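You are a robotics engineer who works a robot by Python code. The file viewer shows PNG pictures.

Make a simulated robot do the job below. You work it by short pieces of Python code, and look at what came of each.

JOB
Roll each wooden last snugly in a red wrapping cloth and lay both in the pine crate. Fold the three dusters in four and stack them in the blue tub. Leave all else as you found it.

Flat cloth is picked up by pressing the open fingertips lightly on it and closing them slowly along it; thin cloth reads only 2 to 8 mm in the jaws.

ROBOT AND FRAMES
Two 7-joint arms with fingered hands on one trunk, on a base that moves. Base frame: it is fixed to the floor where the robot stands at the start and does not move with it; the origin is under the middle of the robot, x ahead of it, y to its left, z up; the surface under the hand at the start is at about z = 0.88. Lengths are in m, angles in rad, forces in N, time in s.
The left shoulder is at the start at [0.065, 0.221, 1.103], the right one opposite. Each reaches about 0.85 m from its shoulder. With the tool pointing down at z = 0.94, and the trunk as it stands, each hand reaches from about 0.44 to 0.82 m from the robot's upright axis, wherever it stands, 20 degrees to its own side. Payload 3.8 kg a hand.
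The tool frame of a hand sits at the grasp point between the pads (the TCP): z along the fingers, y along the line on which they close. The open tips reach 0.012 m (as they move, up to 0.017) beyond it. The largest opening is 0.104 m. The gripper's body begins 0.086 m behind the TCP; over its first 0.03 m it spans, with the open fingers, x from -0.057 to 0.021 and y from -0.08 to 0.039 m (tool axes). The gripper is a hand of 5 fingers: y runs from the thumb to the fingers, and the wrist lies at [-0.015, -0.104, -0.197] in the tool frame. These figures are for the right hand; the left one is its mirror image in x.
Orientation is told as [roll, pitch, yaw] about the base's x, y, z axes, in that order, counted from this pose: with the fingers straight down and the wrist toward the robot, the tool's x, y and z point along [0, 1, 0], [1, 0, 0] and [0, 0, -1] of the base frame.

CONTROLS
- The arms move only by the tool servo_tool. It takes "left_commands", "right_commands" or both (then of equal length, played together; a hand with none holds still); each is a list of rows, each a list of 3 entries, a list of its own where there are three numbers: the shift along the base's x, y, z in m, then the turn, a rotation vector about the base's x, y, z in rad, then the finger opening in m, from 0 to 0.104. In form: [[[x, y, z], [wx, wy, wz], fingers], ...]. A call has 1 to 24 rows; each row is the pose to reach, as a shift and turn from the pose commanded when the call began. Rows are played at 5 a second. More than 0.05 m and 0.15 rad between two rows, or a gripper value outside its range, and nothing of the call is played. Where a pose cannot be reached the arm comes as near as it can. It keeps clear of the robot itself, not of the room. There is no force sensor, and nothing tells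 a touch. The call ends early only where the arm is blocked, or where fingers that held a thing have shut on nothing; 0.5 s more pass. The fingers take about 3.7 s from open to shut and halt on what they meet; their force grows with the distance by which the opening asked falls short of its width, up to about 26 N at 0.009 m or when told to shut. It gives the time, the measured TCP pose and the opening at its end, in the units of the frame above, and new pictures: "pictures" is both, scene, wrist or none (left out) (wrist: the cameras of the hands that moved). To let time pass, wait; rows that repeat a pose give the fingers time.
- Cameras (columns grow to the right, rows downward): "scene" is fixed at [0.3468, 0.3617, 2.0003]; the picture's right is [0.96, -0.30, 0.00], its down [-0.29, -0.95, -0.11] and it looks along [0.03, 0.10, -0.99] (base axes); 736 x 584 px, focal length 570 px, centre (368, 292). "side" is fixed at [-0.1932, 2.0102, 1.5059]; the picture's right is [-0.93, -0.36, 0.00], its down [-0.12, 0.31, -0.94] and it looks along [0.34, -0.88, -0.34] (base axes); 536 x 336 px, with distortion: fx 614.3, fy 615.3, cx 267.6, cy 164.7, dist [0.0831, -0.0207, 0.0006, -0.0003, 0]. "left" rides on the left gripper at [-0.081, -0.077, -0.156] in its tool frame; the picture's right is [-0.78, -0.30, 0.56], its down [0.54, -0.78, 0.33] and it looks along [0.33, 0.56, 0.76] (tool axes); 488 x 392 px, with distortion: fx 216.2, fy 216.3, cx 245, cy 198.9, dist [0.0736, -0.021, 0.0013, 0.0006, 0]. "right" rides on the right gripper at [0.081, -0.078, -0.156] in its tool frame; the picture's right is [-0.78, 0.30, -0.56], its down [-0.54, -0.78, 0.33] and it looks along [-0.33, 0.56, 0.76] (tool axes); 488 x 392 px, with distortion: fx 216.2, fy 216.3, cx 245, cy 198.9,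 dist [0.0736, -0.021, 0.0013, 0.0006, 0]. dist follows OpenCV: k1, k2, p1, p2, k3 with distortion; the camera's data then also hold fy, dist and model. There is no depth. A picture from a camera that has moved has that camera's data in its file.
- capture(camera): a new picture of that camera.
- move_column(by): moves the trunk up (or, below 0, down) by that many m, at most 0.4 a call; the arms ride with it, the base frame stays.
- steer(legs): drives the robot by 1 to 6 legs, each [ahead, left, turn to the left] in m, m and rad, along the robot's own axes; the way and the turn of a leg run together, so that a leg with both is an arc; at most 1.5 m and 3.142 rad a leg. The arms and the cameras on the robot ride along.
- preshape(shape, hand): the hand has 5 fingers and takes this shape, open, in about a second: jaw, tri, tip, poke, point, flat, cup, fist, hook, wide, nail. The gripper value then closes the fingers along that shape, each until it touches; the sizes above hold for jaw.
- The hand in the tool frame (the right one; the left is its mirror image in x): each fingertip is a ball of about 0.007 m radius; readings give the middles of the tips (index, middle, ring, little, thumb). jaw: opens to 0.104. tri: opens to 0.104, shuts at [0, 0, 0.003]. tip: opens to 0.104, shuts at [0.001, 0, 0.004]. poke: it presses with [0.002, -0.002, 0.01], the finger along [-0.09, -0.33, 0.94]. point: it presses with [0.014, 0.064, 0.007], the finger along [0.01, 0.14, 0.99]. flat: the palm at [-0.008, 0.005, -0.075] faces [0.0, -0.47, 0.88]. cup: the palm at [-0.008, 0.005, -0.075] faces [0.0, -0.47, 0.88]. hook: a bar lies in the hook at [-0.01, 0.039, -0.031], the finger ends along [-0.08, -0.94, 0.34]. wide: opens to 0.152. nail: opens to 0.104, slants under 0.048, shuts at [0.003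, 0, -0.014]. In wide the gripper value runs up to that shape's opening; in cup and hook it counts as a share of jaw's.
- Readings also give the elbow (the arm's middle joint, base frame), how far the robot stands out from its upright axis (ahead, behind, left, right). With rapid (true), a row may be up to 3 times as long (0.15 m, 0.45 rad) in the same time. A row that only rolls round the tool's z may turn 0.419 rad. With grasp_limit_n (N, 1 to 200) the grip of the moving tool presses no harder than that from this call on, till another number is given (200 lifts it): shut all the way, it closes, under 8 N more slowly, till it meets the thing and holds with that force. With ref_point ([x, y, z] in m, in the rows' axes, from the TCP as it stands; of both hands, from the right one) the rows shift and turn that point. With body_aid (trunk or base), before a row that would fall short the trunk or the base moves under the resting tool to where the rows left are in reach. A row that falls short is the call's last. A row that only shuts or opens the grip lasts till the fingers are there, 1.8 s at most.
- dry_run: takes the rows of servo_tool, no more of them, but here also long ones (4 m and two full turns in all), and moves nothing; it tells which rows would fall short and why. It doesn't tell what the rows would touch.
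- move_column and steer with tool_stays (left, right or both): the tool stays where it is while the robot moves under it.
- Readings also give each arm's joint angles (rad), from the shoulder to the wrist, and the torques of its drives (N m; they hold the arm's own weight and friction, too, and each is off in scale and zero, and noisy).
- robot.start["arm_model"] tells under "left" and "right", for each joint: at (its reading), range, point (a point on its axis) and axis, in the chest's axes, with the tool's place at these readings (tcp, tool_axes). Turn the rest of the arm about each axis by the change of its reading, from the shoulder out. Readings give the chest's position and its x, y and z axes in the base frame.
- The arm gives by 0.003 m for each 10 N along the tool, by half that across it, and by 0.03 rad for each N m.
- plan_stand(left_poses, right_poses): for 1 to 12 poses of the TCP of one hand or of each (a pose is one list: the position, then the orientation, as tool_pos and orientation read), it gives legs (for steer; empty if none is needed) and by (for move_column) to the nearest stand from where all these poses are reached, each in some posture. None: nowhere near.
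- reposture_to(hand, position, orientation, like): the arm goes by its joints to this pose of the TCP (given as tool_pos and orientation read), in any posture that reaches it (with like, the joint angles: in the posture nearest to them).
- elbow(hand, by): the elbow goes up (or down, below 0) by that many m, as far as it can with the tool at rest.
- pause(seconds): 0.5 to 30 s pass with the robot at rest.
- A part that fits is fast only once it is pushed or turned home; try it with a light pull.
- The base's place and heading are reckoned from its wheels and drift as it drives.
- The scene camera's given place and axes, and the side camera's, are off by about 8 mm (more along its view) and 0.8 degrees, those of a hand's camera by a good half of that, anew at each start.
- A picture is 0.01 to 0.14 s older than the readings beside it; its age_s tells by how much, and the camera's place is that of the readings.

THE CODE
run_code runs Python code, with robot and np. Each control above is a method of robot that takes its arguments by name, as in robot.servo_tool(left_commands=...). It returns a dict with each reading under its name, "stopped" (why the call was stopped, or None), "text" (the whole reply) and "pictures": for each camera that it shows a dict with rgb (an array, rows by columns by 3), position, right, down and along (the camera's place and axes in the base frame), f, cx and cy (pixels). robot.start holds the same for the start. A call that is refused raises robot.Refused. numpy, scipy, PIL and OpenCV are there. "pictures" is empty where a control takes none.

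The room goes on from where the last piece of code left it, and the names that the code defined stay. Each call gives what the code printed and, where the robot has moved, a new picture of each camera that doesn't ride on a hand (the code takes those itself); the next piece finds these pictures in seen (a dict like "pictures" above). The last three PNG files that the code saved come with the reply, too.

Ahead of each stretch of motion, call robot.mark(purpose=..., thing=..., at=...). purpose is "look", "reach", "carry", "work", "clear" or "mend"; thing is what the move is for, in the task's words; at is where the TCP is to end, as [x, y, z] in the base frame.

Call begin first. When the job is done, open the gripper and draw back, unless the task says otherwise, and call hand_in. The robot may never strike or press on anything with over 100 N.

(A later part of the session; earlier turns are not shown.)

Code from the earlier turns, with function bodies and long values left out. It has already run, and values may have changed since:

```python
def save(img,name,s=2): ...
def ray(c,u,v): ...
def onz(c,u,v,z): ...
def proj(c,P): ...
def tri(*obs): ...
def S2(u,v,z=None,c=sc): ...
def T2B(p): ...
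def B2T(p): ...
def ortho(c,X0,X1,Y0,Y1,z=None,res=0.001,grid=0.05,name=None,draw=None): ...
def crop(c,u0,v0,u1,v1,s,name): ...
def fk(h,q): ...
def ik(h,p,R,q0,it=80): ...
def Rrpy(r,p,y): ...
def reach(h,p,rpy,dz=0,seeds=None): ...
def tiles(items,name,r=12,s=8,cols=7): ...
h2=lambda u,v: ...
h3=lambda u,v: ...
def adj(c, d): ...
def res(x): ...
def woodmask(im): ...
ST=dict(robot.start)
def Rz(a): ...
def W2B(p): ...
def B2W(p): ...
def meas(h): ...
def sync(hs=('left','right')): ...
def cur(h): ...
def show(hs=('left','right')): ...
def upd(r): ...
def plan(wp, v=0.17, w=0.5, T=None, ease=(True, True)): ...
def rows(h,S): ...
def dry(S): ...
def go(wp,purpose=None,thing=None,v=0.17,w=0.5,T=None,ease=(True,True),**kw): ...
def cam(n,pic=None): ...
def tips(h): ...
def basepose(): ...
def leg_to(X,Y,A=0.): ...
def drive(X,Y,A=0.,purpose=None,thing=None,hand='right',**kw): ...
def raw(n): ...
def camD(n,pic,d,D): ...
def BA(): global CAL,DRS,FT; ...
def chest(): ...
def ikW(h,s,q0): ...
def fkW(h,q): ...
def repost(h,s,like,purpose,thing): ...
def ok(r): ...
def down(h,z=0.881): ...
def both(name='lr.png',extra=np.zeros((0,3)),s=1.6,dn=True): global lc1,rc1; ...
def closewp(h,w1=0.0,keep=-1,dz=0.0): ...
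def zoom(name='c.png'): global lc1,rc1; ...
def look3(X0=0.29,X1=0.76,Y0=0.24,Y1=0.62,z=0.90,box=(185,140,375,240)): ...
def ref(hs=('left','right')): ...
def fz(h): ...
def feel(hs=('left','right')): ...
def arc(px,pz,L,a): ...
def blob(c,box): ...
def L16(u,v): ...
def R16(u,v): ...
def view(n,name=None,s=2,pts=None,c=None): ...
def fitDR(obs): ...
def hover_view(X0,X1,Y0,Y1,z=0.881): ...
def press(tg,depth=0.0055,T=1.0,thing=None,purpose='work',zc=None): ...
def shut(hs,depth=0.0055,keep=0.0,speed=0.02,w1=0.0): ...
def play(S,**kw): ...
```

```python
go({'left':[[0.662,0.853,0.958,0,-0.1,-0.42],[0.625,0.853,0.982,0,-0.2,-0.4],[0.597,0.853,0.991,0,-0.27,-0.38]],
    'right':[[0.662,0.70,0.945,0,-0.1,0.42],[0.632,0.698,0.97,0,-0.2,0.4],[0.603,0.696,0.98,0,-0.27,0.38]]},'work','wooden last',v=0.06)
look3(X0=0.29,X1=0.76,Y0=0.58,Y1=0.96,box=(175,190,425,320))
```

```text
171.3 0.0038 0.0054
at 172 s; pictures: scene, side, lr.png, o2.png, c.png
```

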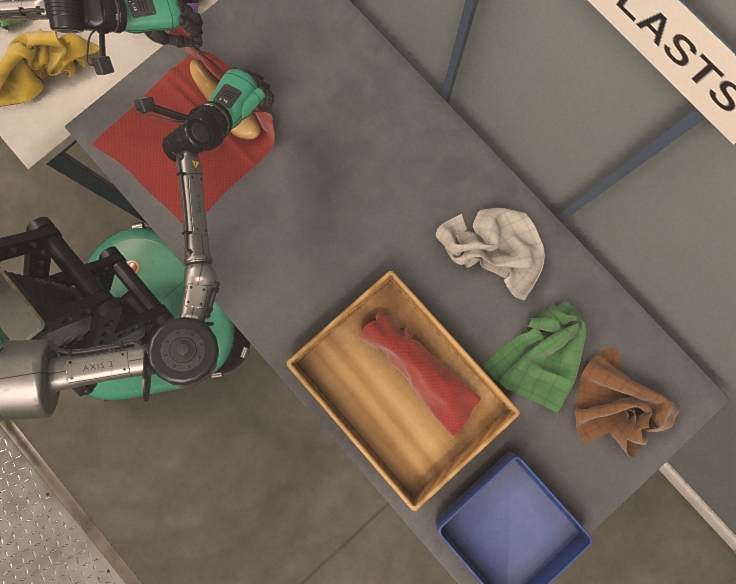

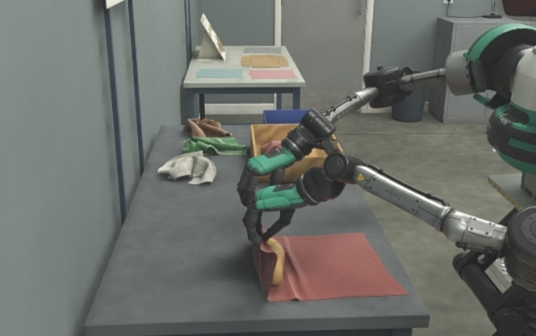

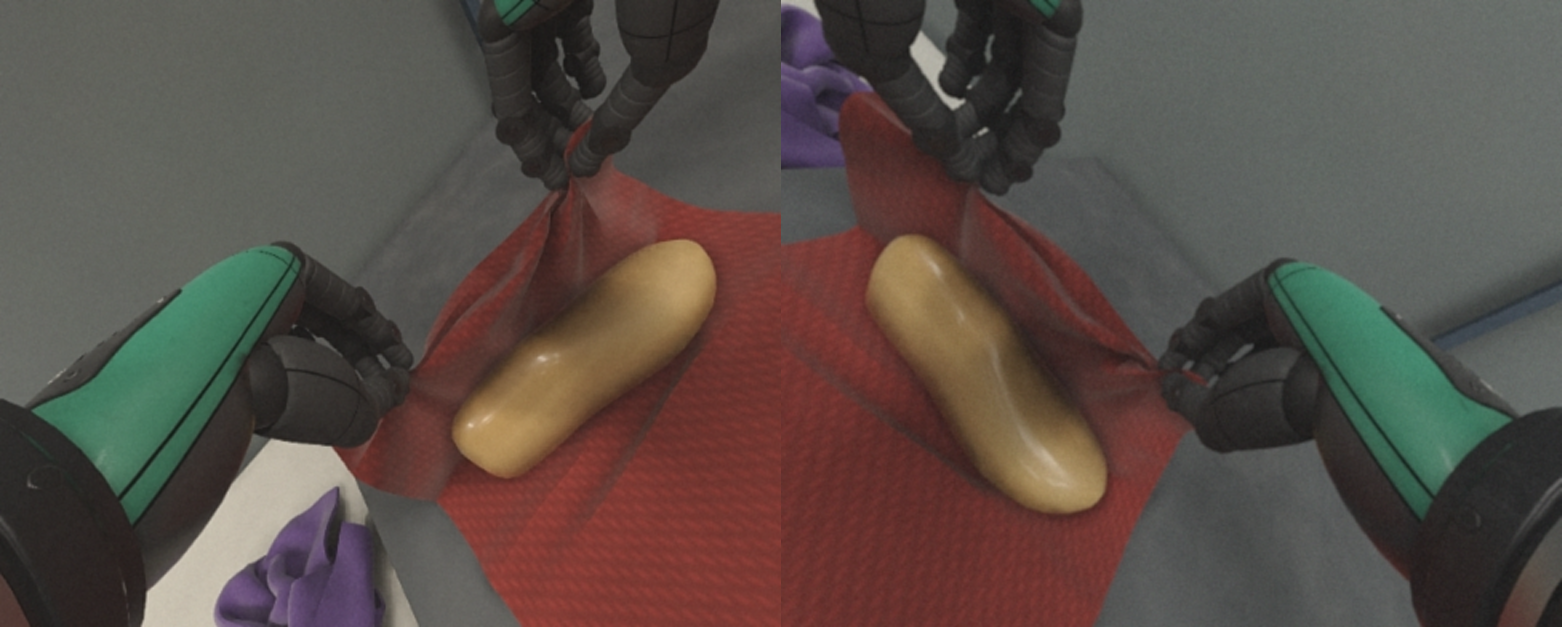

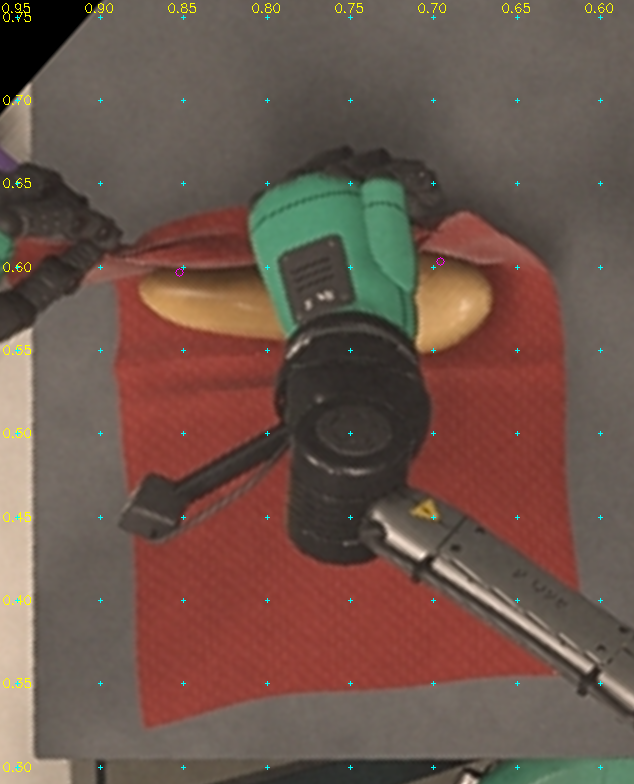

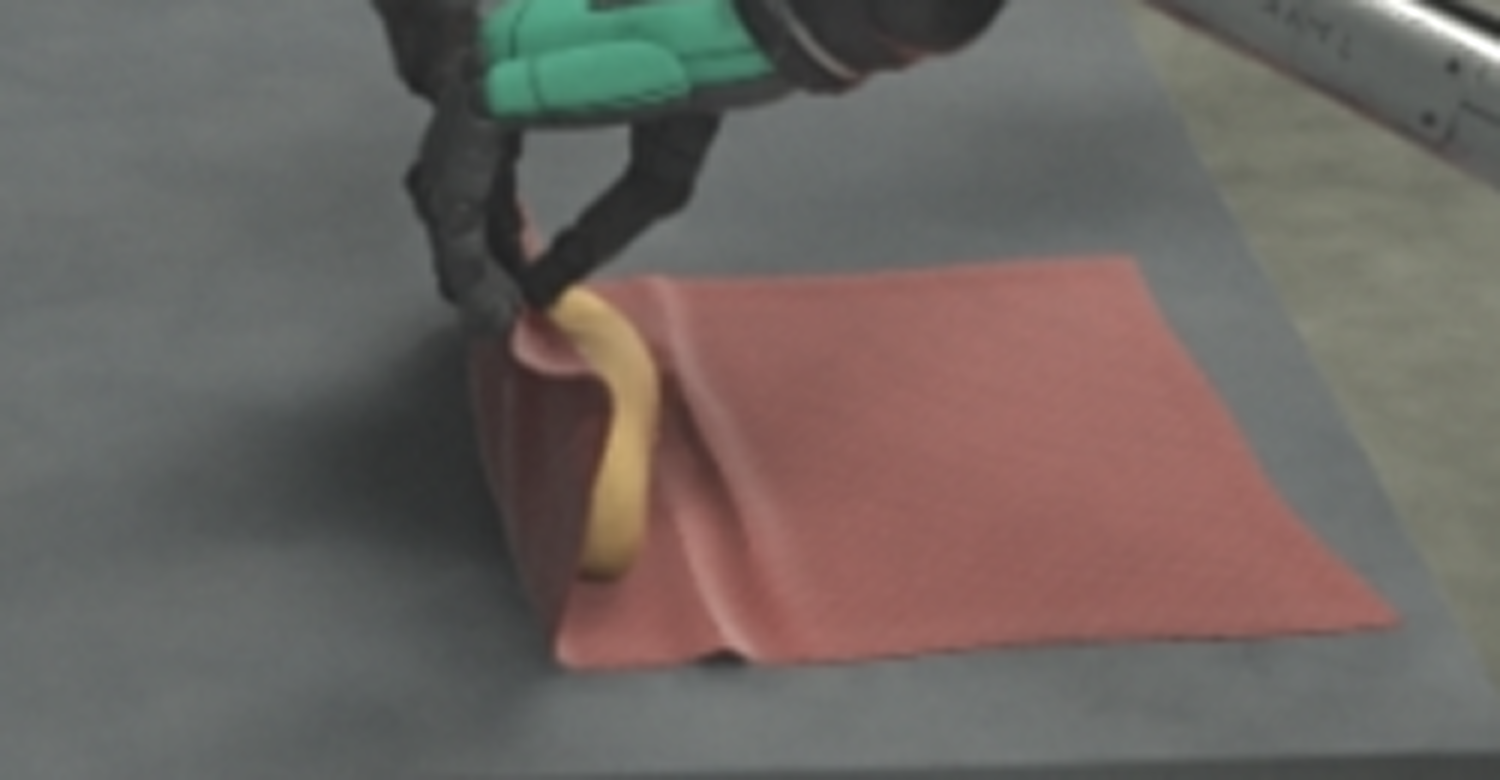

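```python
wp={'left':[[0.567,0.856,0.982,0,-0.35,-0.36],[0.544,0.858,0.955,0,-0.42,-0.35],[0.54,0.858,0.928,0,-0.45,-0.35]],
    'right':[[0.568,0.693,0.968,0,-0.35,0.36],[0.541,0.69,0.94,0,-0.42,0.35],[0.535,0.69,0.914,0,-0.45,0.35]]}
if ok(dry(plan(wp,v=0.06))):
    go(wp,'work','wooden last',v=0.06);look3(X0=0.29,X1=0.76,Y0=0.58,Y1=0.96,box=(175,190,425,320))
```

```text
DRY 9 every row is in reach
left fingertips at the last pose, as now bent (base frame): [[0.159, 0.982, 0.929], [0.156, 1.0, 0.929], [0.15, 1.016, 0.929], [0.145, 1.029, 0.941], [0.147, 0.987, 0.927]]
right fingertips at the last pose, as now bent (base frame): [[0.215, 0.845, 0.915], [0.226, 0.83, 0.915], [0.235, 0.817, 0.916], [0.244, 0.803, 0.928], [0.211, 0.833, 0.913]]
174.0 0.0038 0.0054
at 174 s; pictures: scene, side, lr.png, o2.png, c.png
```

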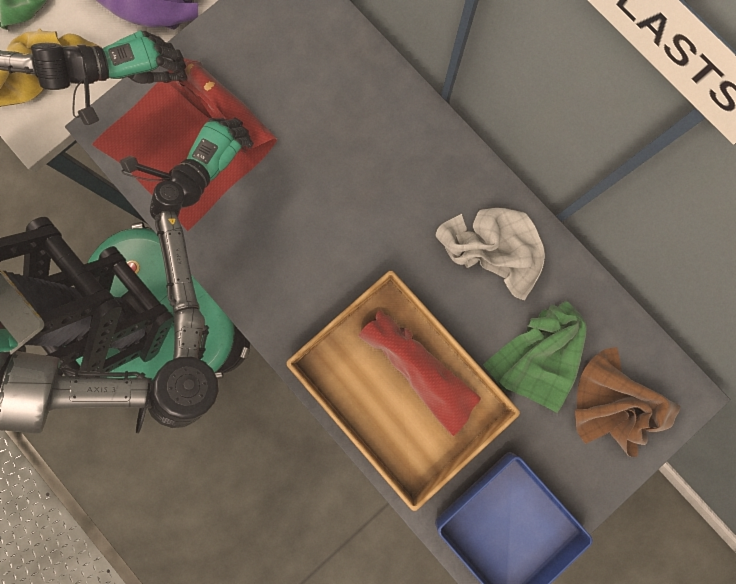

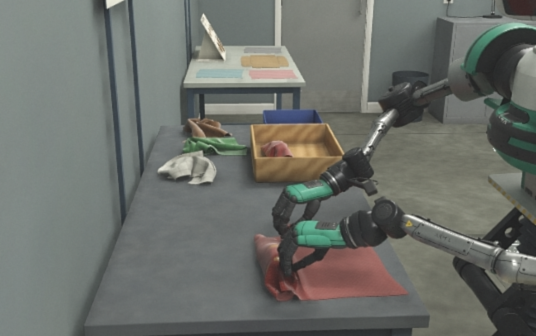

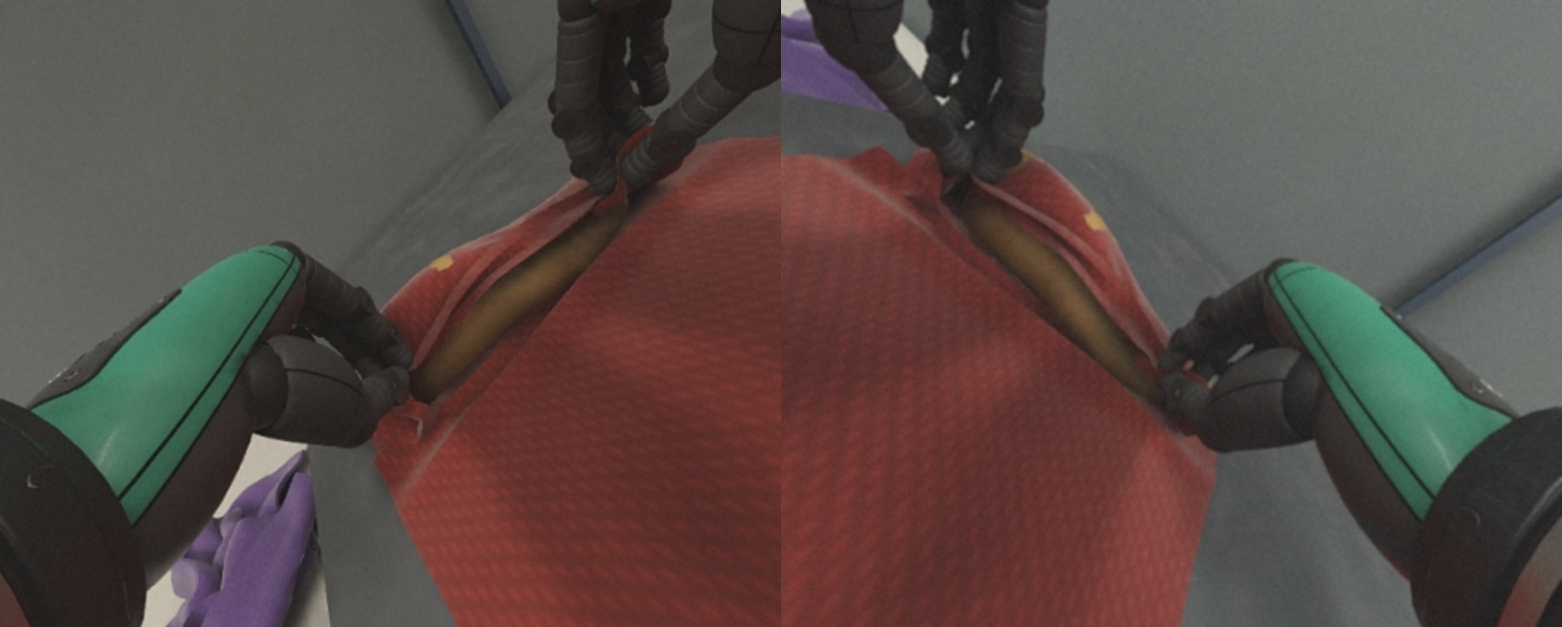

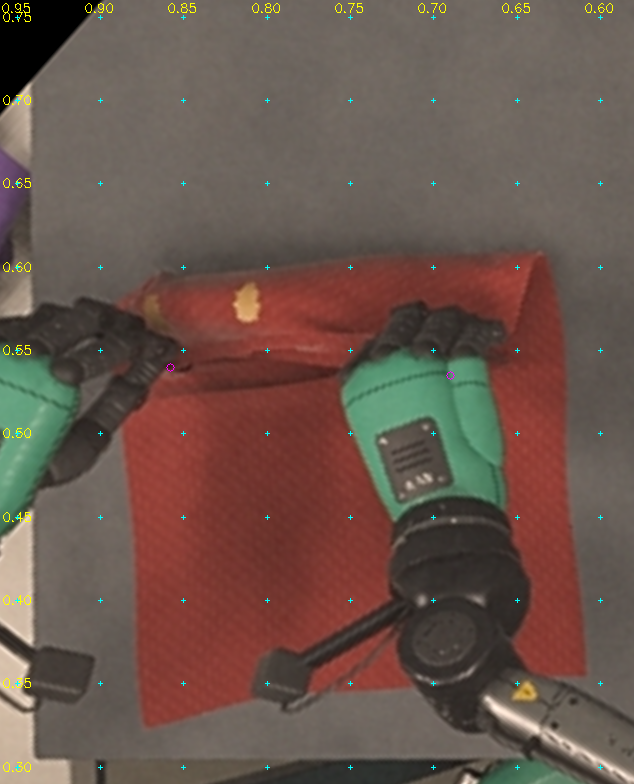

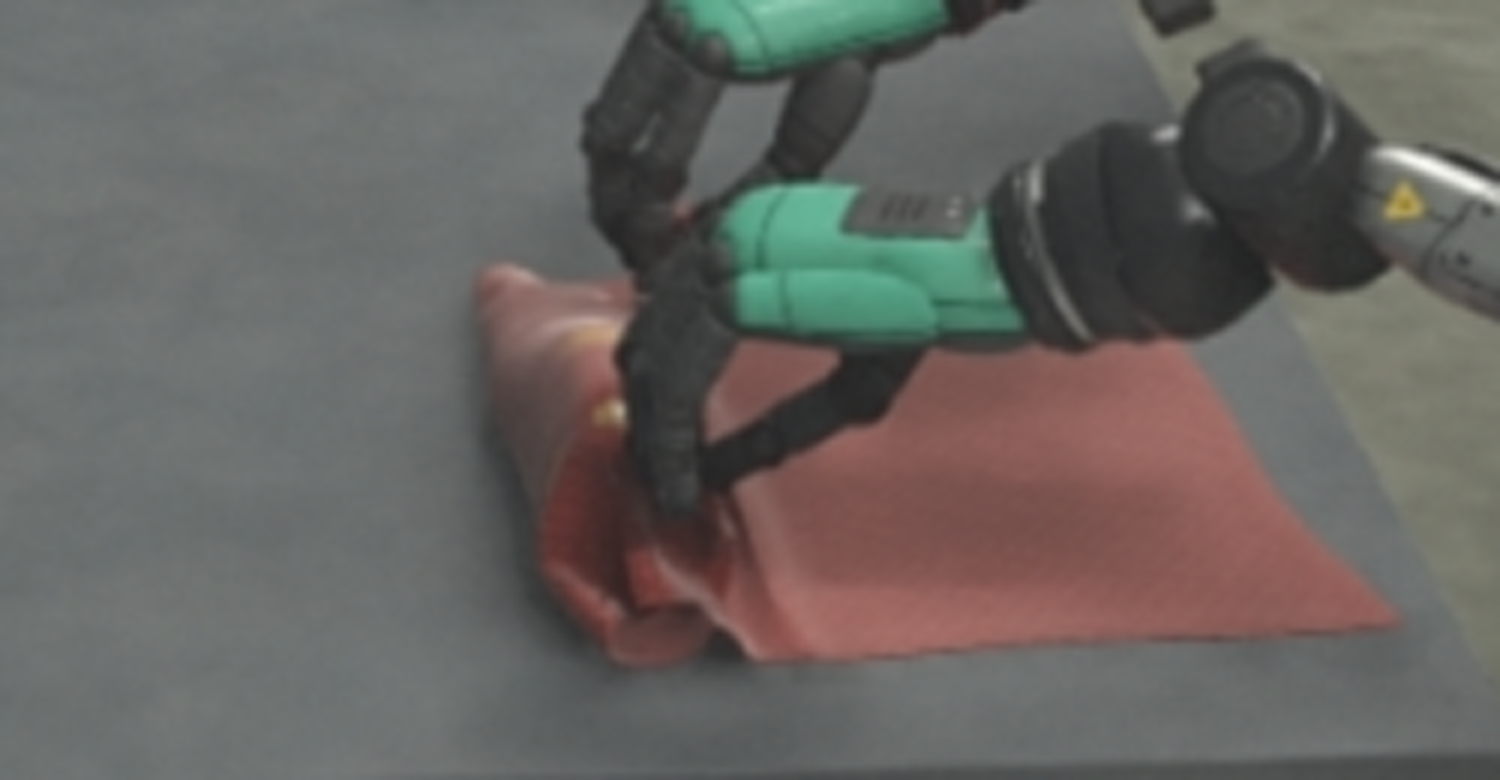

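```python
go({'left':[[0.531,0.86,0.924,None,None,None,0.02],[0.508,0.862,0.922,None,None,None,0.034],[0.47,0.856,0.96,0,-0.3,-0.35,0.045]],
    'right':[[0.526,0.69,0.912,None,None,None,0.02],[0.504,0.688,0.911,None,None,None,0.034],[0.47,0.684,0.96,0,-0.3,0.35,0.045]]},'clear','red wrapping cloth',T=[0.8,0.6,0.6],ease=(True,False))
wp={'left':[[0.40,0.846,0.953,0,-0.1,-0.35,0.056],[0.362,0.84,0.92,0,-0.025,-0.35,0.06]],'right':[[0.41,0.677,0.953,0,-0.1,0.35,0.056],[0.378,0.673,0.92,0,-0.025,0.35,0.06]]}
r=dry(plan({h:wp[h]+[[None,None,0.885]] for h in wp}))
if ok(r):
    go(wp,'reach','red wrapping cloth',v=0.12,ease=(False,True));hover_view(0.29,0.62,0.59,0.93)
    ortho(cam('scene'),0.29,0.76,0.58,0.96,z=0.9,res=.0006,name='o2.png')
```

```text
DRY 5 every row is in reach
left fingertips at the last pose, as now bent (base frame): [[0.022, 0.894, 0.881], [0.021, 0.911, 0.881], [0.021, 0.928, 0.885], [0.021, 0.943, 0.898], [-0.038, 0.896, 0.881]]
right fingertips at the last pose, as now bent (base frame): [[0.093, 0.777, 0.881], [0.106, 0.766, 0.882], [0.117, 0.754, 0.886], [0.129, 0.744, 0.898], [0.055, 0.732, 0.881]]
at 179 s; pictures: scene, side, lr.png, o.png, o2.png
```

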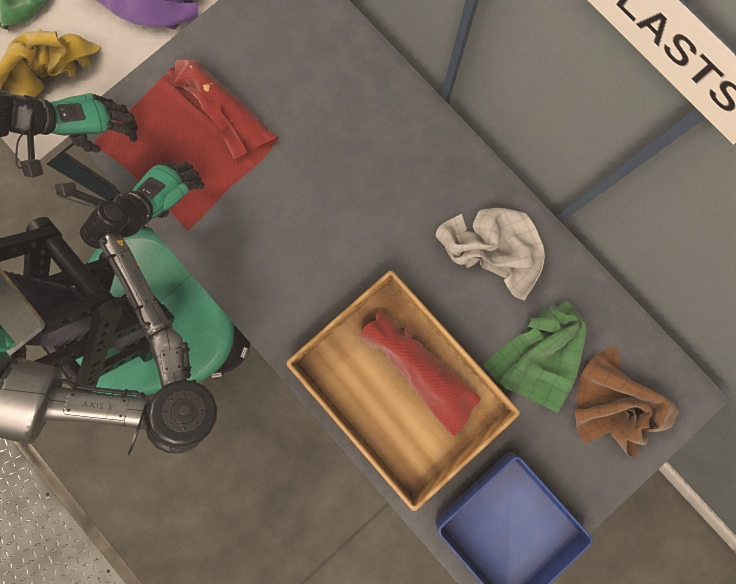

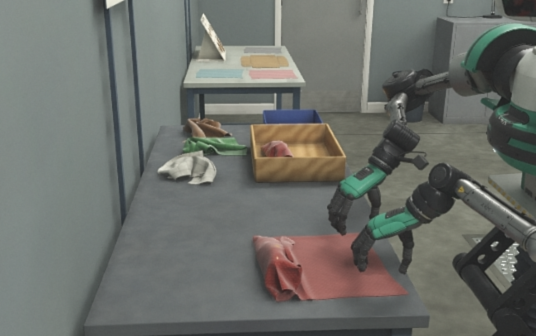

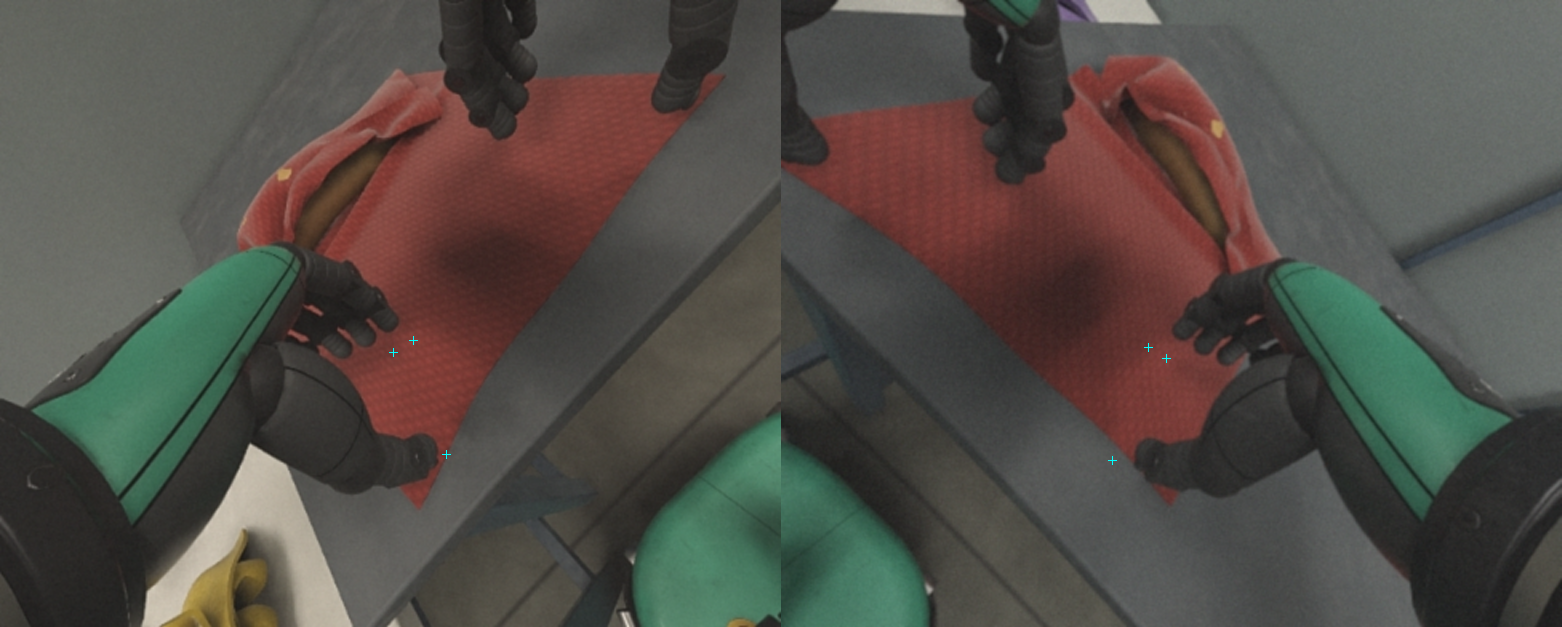

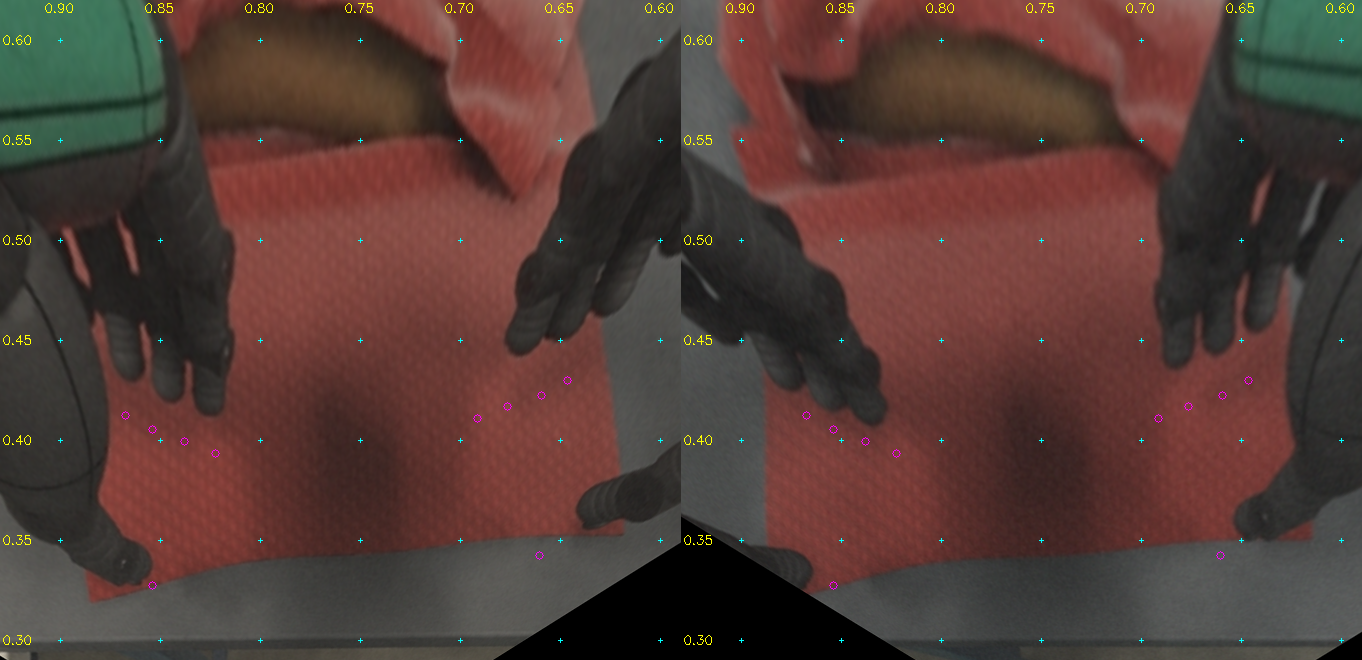

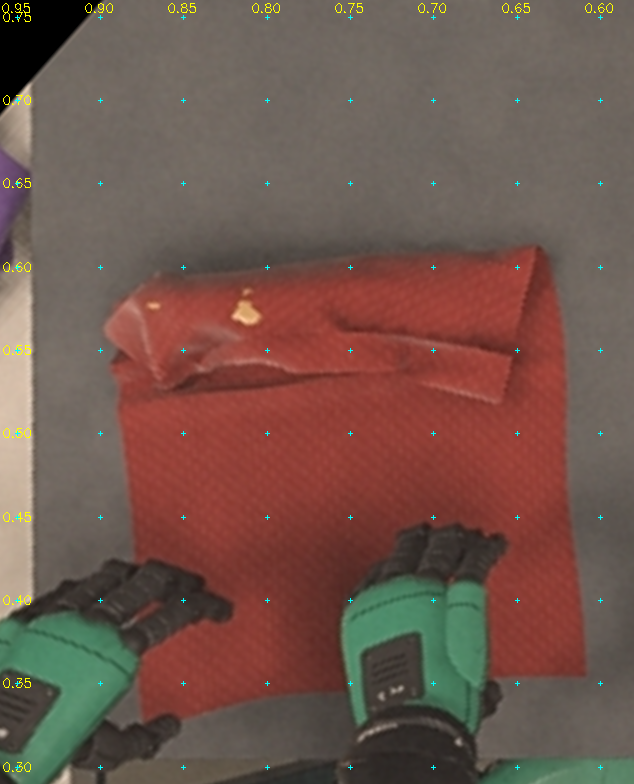

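```python
print(ST['time'],cur('left'),cur('right'))
press({'left':[0.357,0.84],'right':[0.378,0.673]},depth=0.0055,thing='red wrapping cloth')
shut(['left','right'],depth=0.006,keep=0.0,w1=0.026,speed=0.02);zoom()
```

```text
178.6 [ 0.362  0.84   0.92   0.    -0.025 -0.35   0.06 ] [ 0.378  0.673  0.92   0.    -0.025  0.35   0.06 ]
left z 0.8938 err mm [ 0.1 -0.6  5.3  2.   2.   1.1] w 0.0589 Fz 9.7 tipz [0.891  0.8907 0.8897] y [ 0.0363  0.0366 -0.0368]
right z 0.8906 err mm [-0.   1.2  5.1  5.   4.   4.1] w 0.0586 Fz 9.0 tipz [0.8872 0.8871 0.8868] y [ 0.0369  0.0371 -0.0381]
left z 0.8917 err mm [ 0.4 -1.2  3.9 -2.  -6.  -0.9] w 0.0232 Fz 8.5 tipz [0.8893 0.8905 0.8918] y [ 0.013   0.0178 -0.0102]
right z 0.8899 err mm [ 0.4  1.1  5.3  5.  -3.   4.1] w 0.0224 Fz 9.5 tipz [0.8861 0.8877 0.8871] y [ 0.0183  0.0181 -0.0137]
at 185 s; pictures: scene, side, c.png
```

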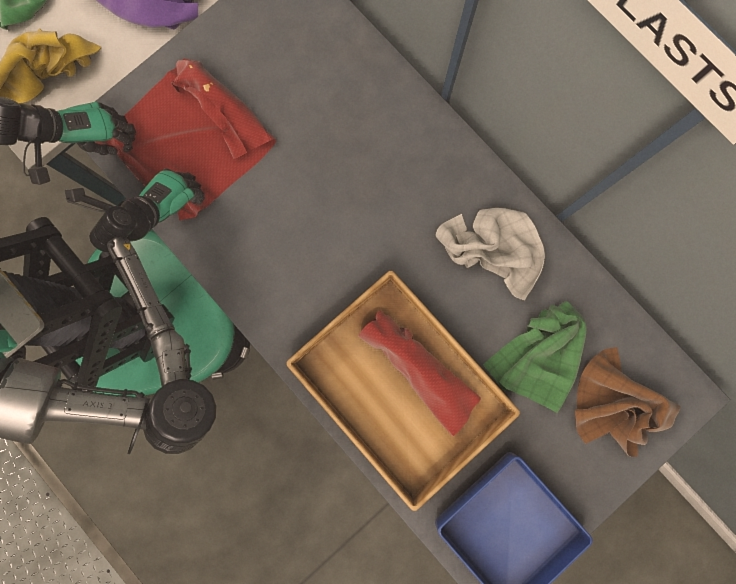

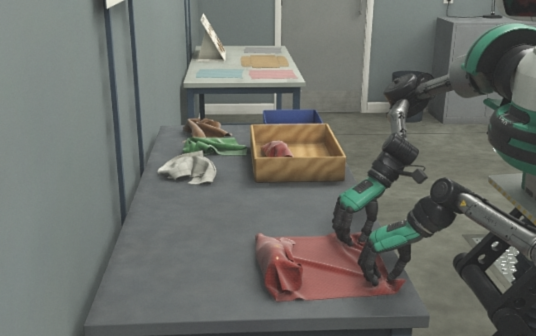

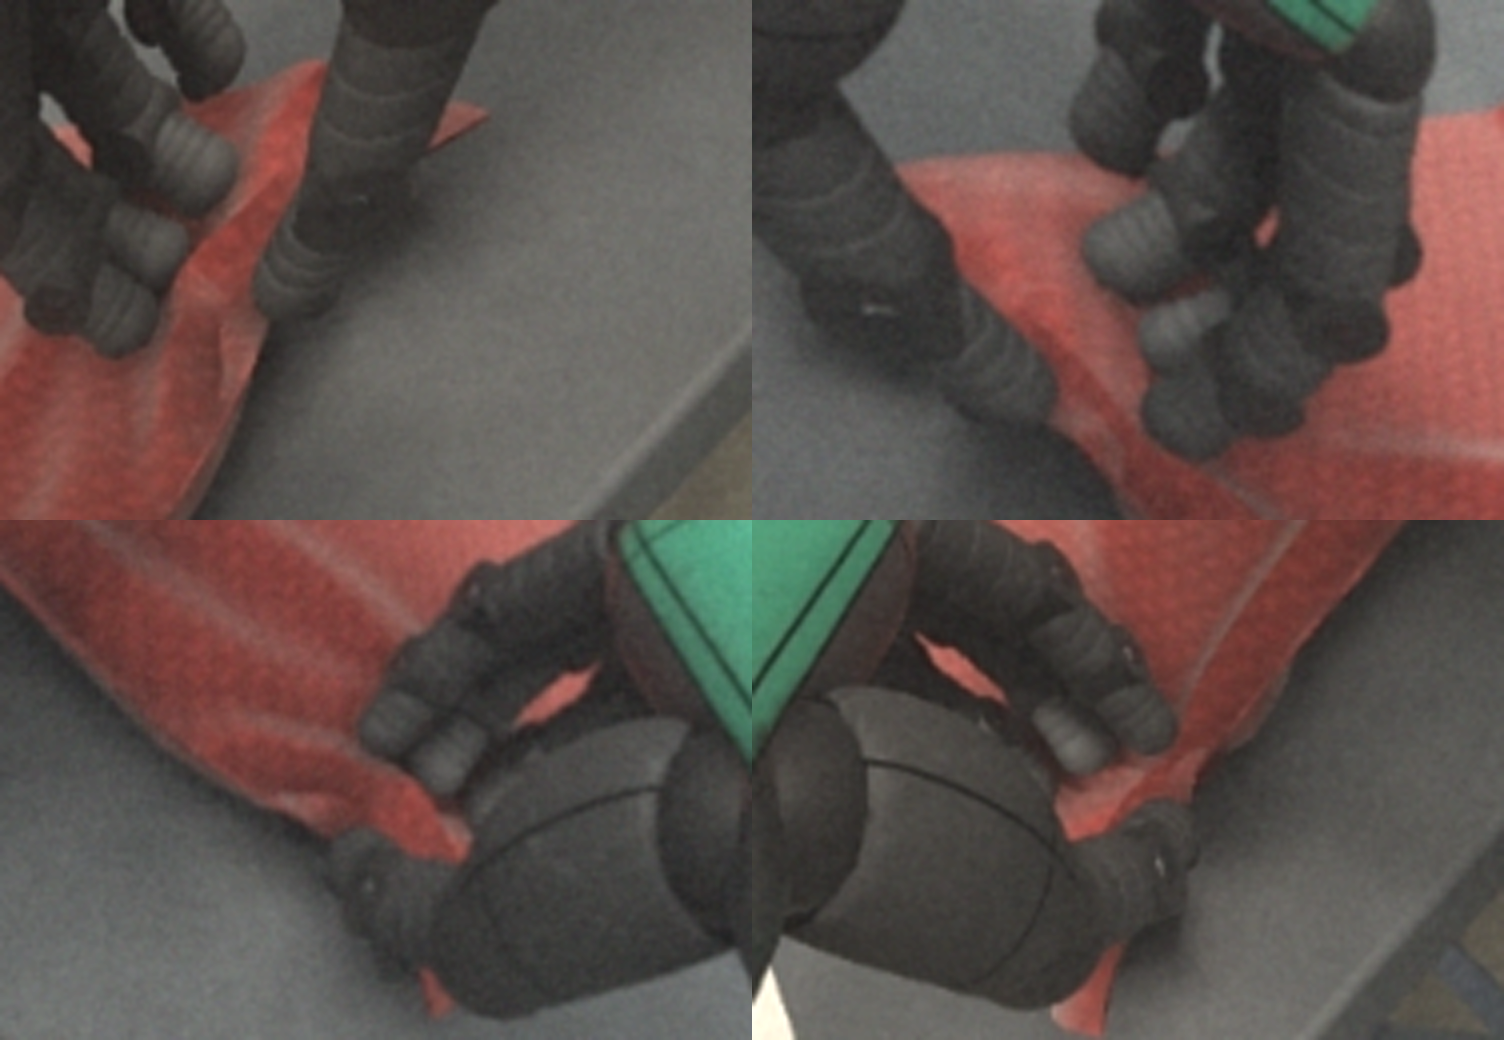

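```python
go({'left':[[None,None,0.889,None,None,None,0.0]],'right':[[None,None,0.886,None,None,None,0.0]]},T=[1.2],ease=(False,False));feel()
WL=[];WR=[]
for f,a in zip((0.1,0.4,0.7,1.0),(0.22,0.7,1.15,1.5)):
    x,z=arc(0.552,0.888,0.188,a);WL.append([x,0.84+0.012*f,z+0.003,0,0,-0.35])
    x,z=arc(0.545,0.885,0.162,a);WR.append([x,0.673+0.008*f,z+0.003,0,0,0.35])
wp={'left':WL,'right':WR}
if ok(dry(plan(wp,v=0.1))):
    go({h:wp[h][:1] for h in wp},'work','wooden last',v=0.06,ease=(True,False));feel()
    if min(ST['left_width'],ST['right_width'])>0.002:
        go({h:wp[h][1:] for h in wp},v=[0.12,0.12,0.1],ease=(False,True))
    look3(X0=0.29,X1=0.76,Y0=0.58,Y1=0.96,box=(175,150,425,320))
```

```text
left z 0.8919 err mm [  0.2  -0.8   2.9  -2.  -10.    1.1] w 0.0084 Fz 7.4 tipz [0.8894 0.8903 0.8948] y [0.0073 0.0102 0.0051]
right z 0.8891 err mm [ 0.1  0.8  3.1  4.  -8.   5.1] w 0.0092 Fz 6.6 tipz [0.8866 0.8862 0.8885] y [ 0.0123  0.0104 -0.0028]
DRY 15 every row is in reach
left fingertips at the last pose, as now bent (base frame): [[0.158, 0.975, 1.075], [0.157, 0.993, 1.076], [0.154, 1.01, 1.078], [0.155, 1.025, 1.09], [0.154, 0.983, 1.081]]
right fingertips at the last pose, as now bent (base frame): [[0.219, 0.837, 1.046], [0.229, 0.822, 1.046], [0.239, 0.809, 1.049], [0.251, 0.799, 1.061], [0.212, 0.822, 1.049]]
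left z 0.9322 err mm [ 0.3  0.2  0.2  2.  -4.   1.1] w 0.0038 Fz -0.4 tipz [0.9294 0.9291 0.9344] y [0.008  0.0085 0.0056]
right z 0.9240 err mm [-0.7 -0.1  0.6 -2.  -0.   0.1] w 0.0057 Fz -0.1 tipz [0.9195 0.9207 0.9227] y [ 0.012   0.0076 -0.0029]
191.4 0.0032 0.0057
at 192 s; pictures: scene, side, lr.png, o2.png, c.png
```

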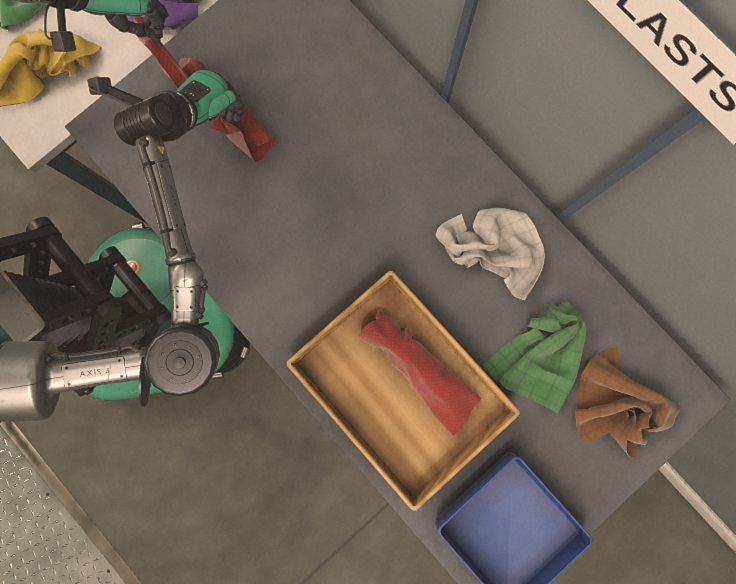

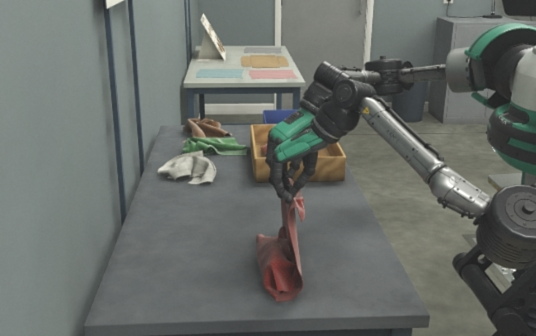

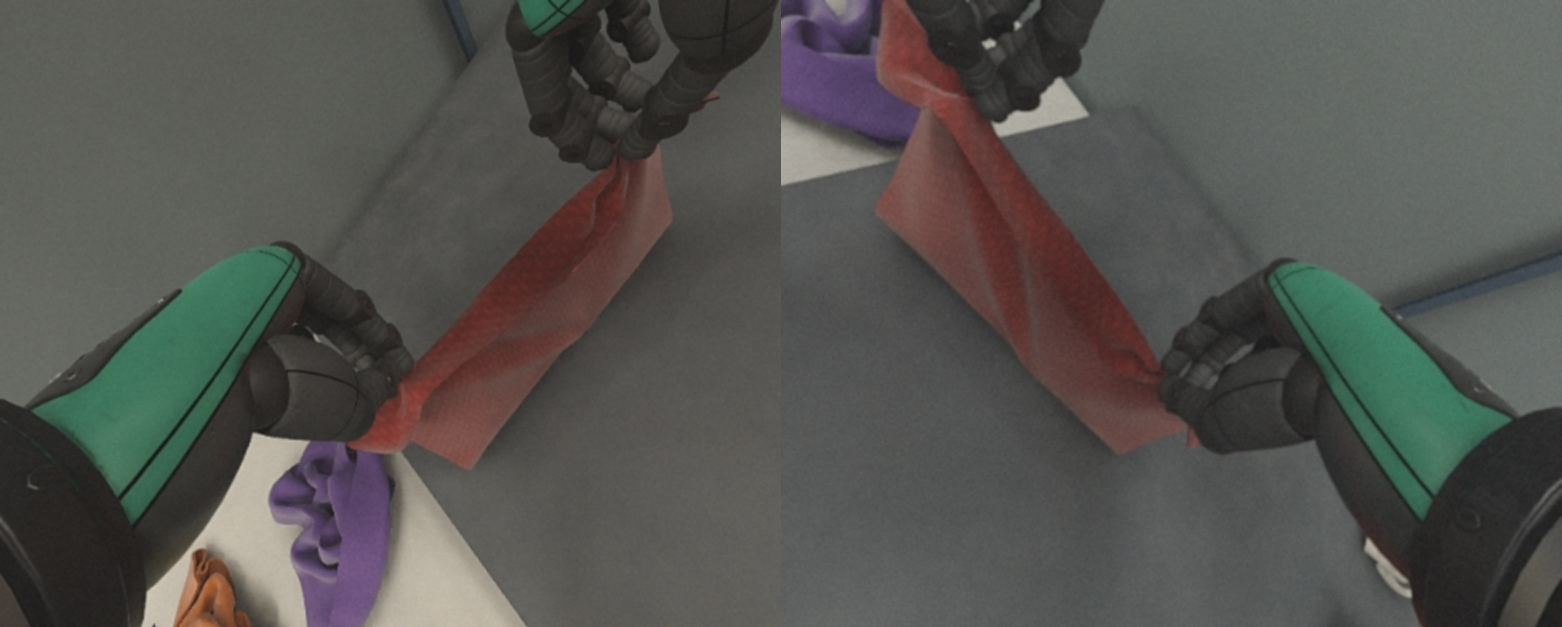

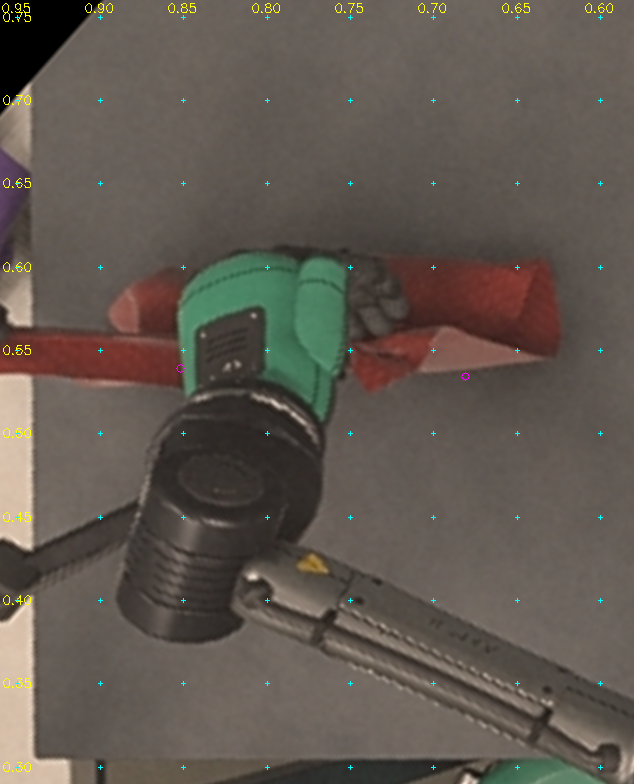

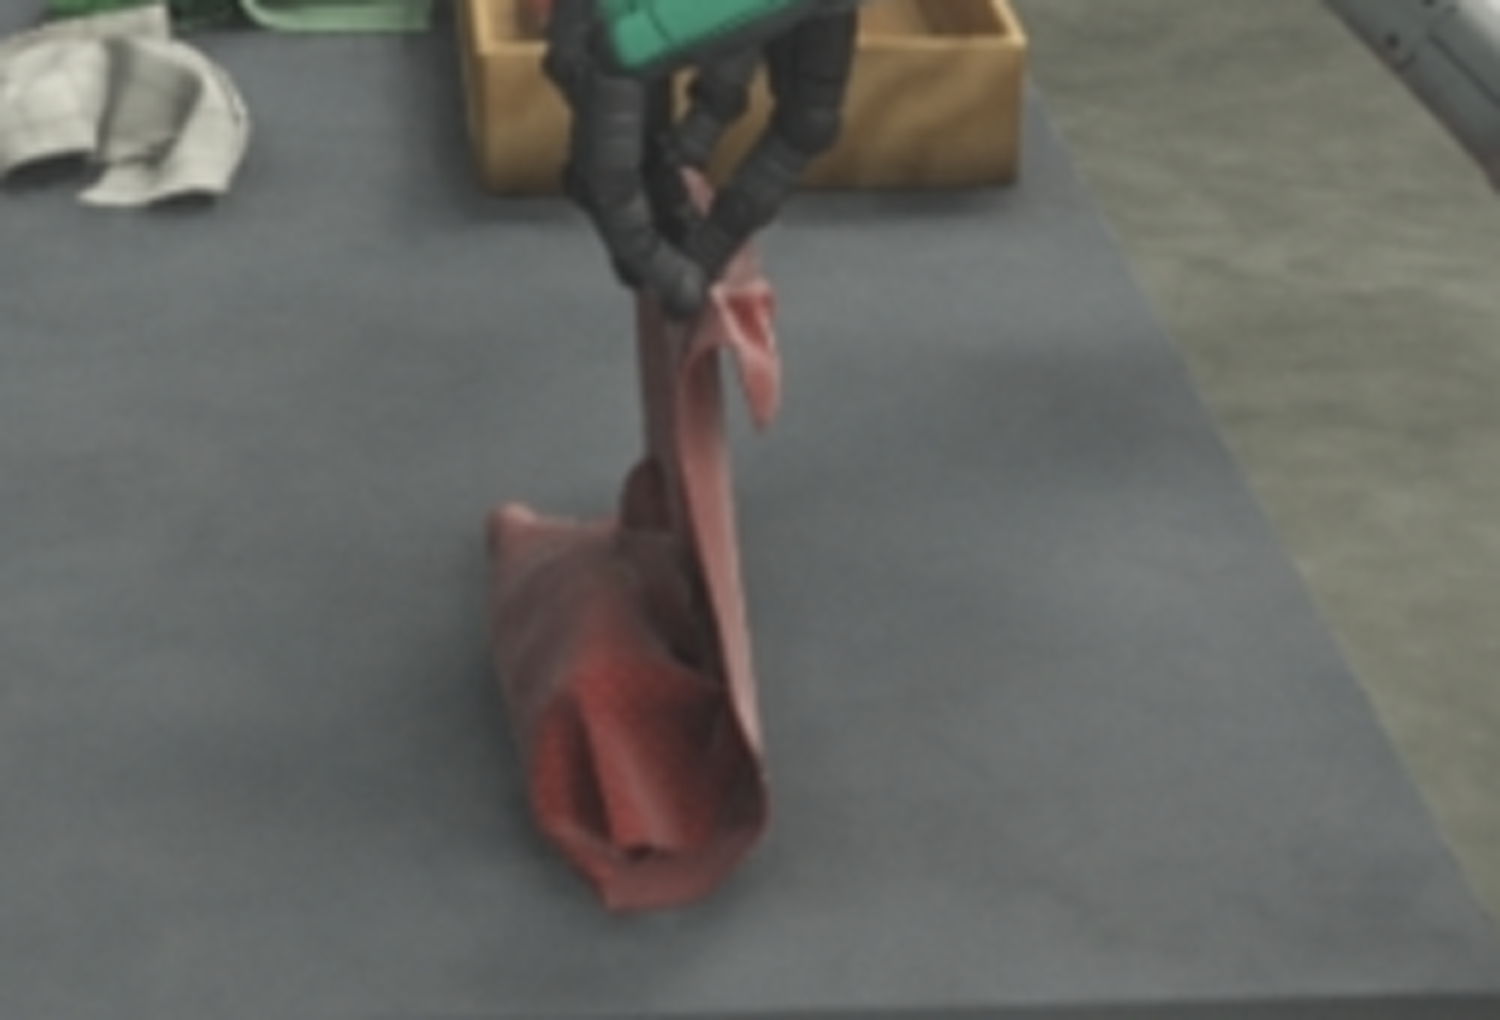

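```python
wp={'left':[[0.612,0.854,1.068],[0.66,0.856,1.03],[0.683,0.857,0.965],[0.68,0.857,0.908,0,0.05]],
    'right':[[0.606,0.682,1.043],[0.657,0.683,1.008],[0.687,0.684,0.952],[0.689,0.684,0.904,0,0.05]]}
if ok(dry(plan(wp,v=0.1))):
    go(wp,'work','wooden last',v=[0.11,0.12,0.11,0.07]);look3(X0=0.45,X1=0.8,Y0=0.58,Y1=0.96,box=(165,190,365,320))
```

```text
DRY 14 every row is in reach
left fingertips at the last pose, as now bent (base frame): [[0.284, 1.039, 0.904], [0.284, 1.056, 0.904], [0.279, 1.072, 0.908], [0.279, 1.087, 0.919], [0.281, 1.045, 0.91]]
right fingertips at the last pose, as now bent (base frame): [[0.36, 0.902, 0.899], [0.369, 0.888, 0.9], [0.379, 0.875, 0.903], [0.391, 0.865, 0.915], [0.353, 0.889, 0.903]]
195.1 0.0032 0.0057
at 195 s; pictures: scene, side, lr.png, o2.png, c.png
```

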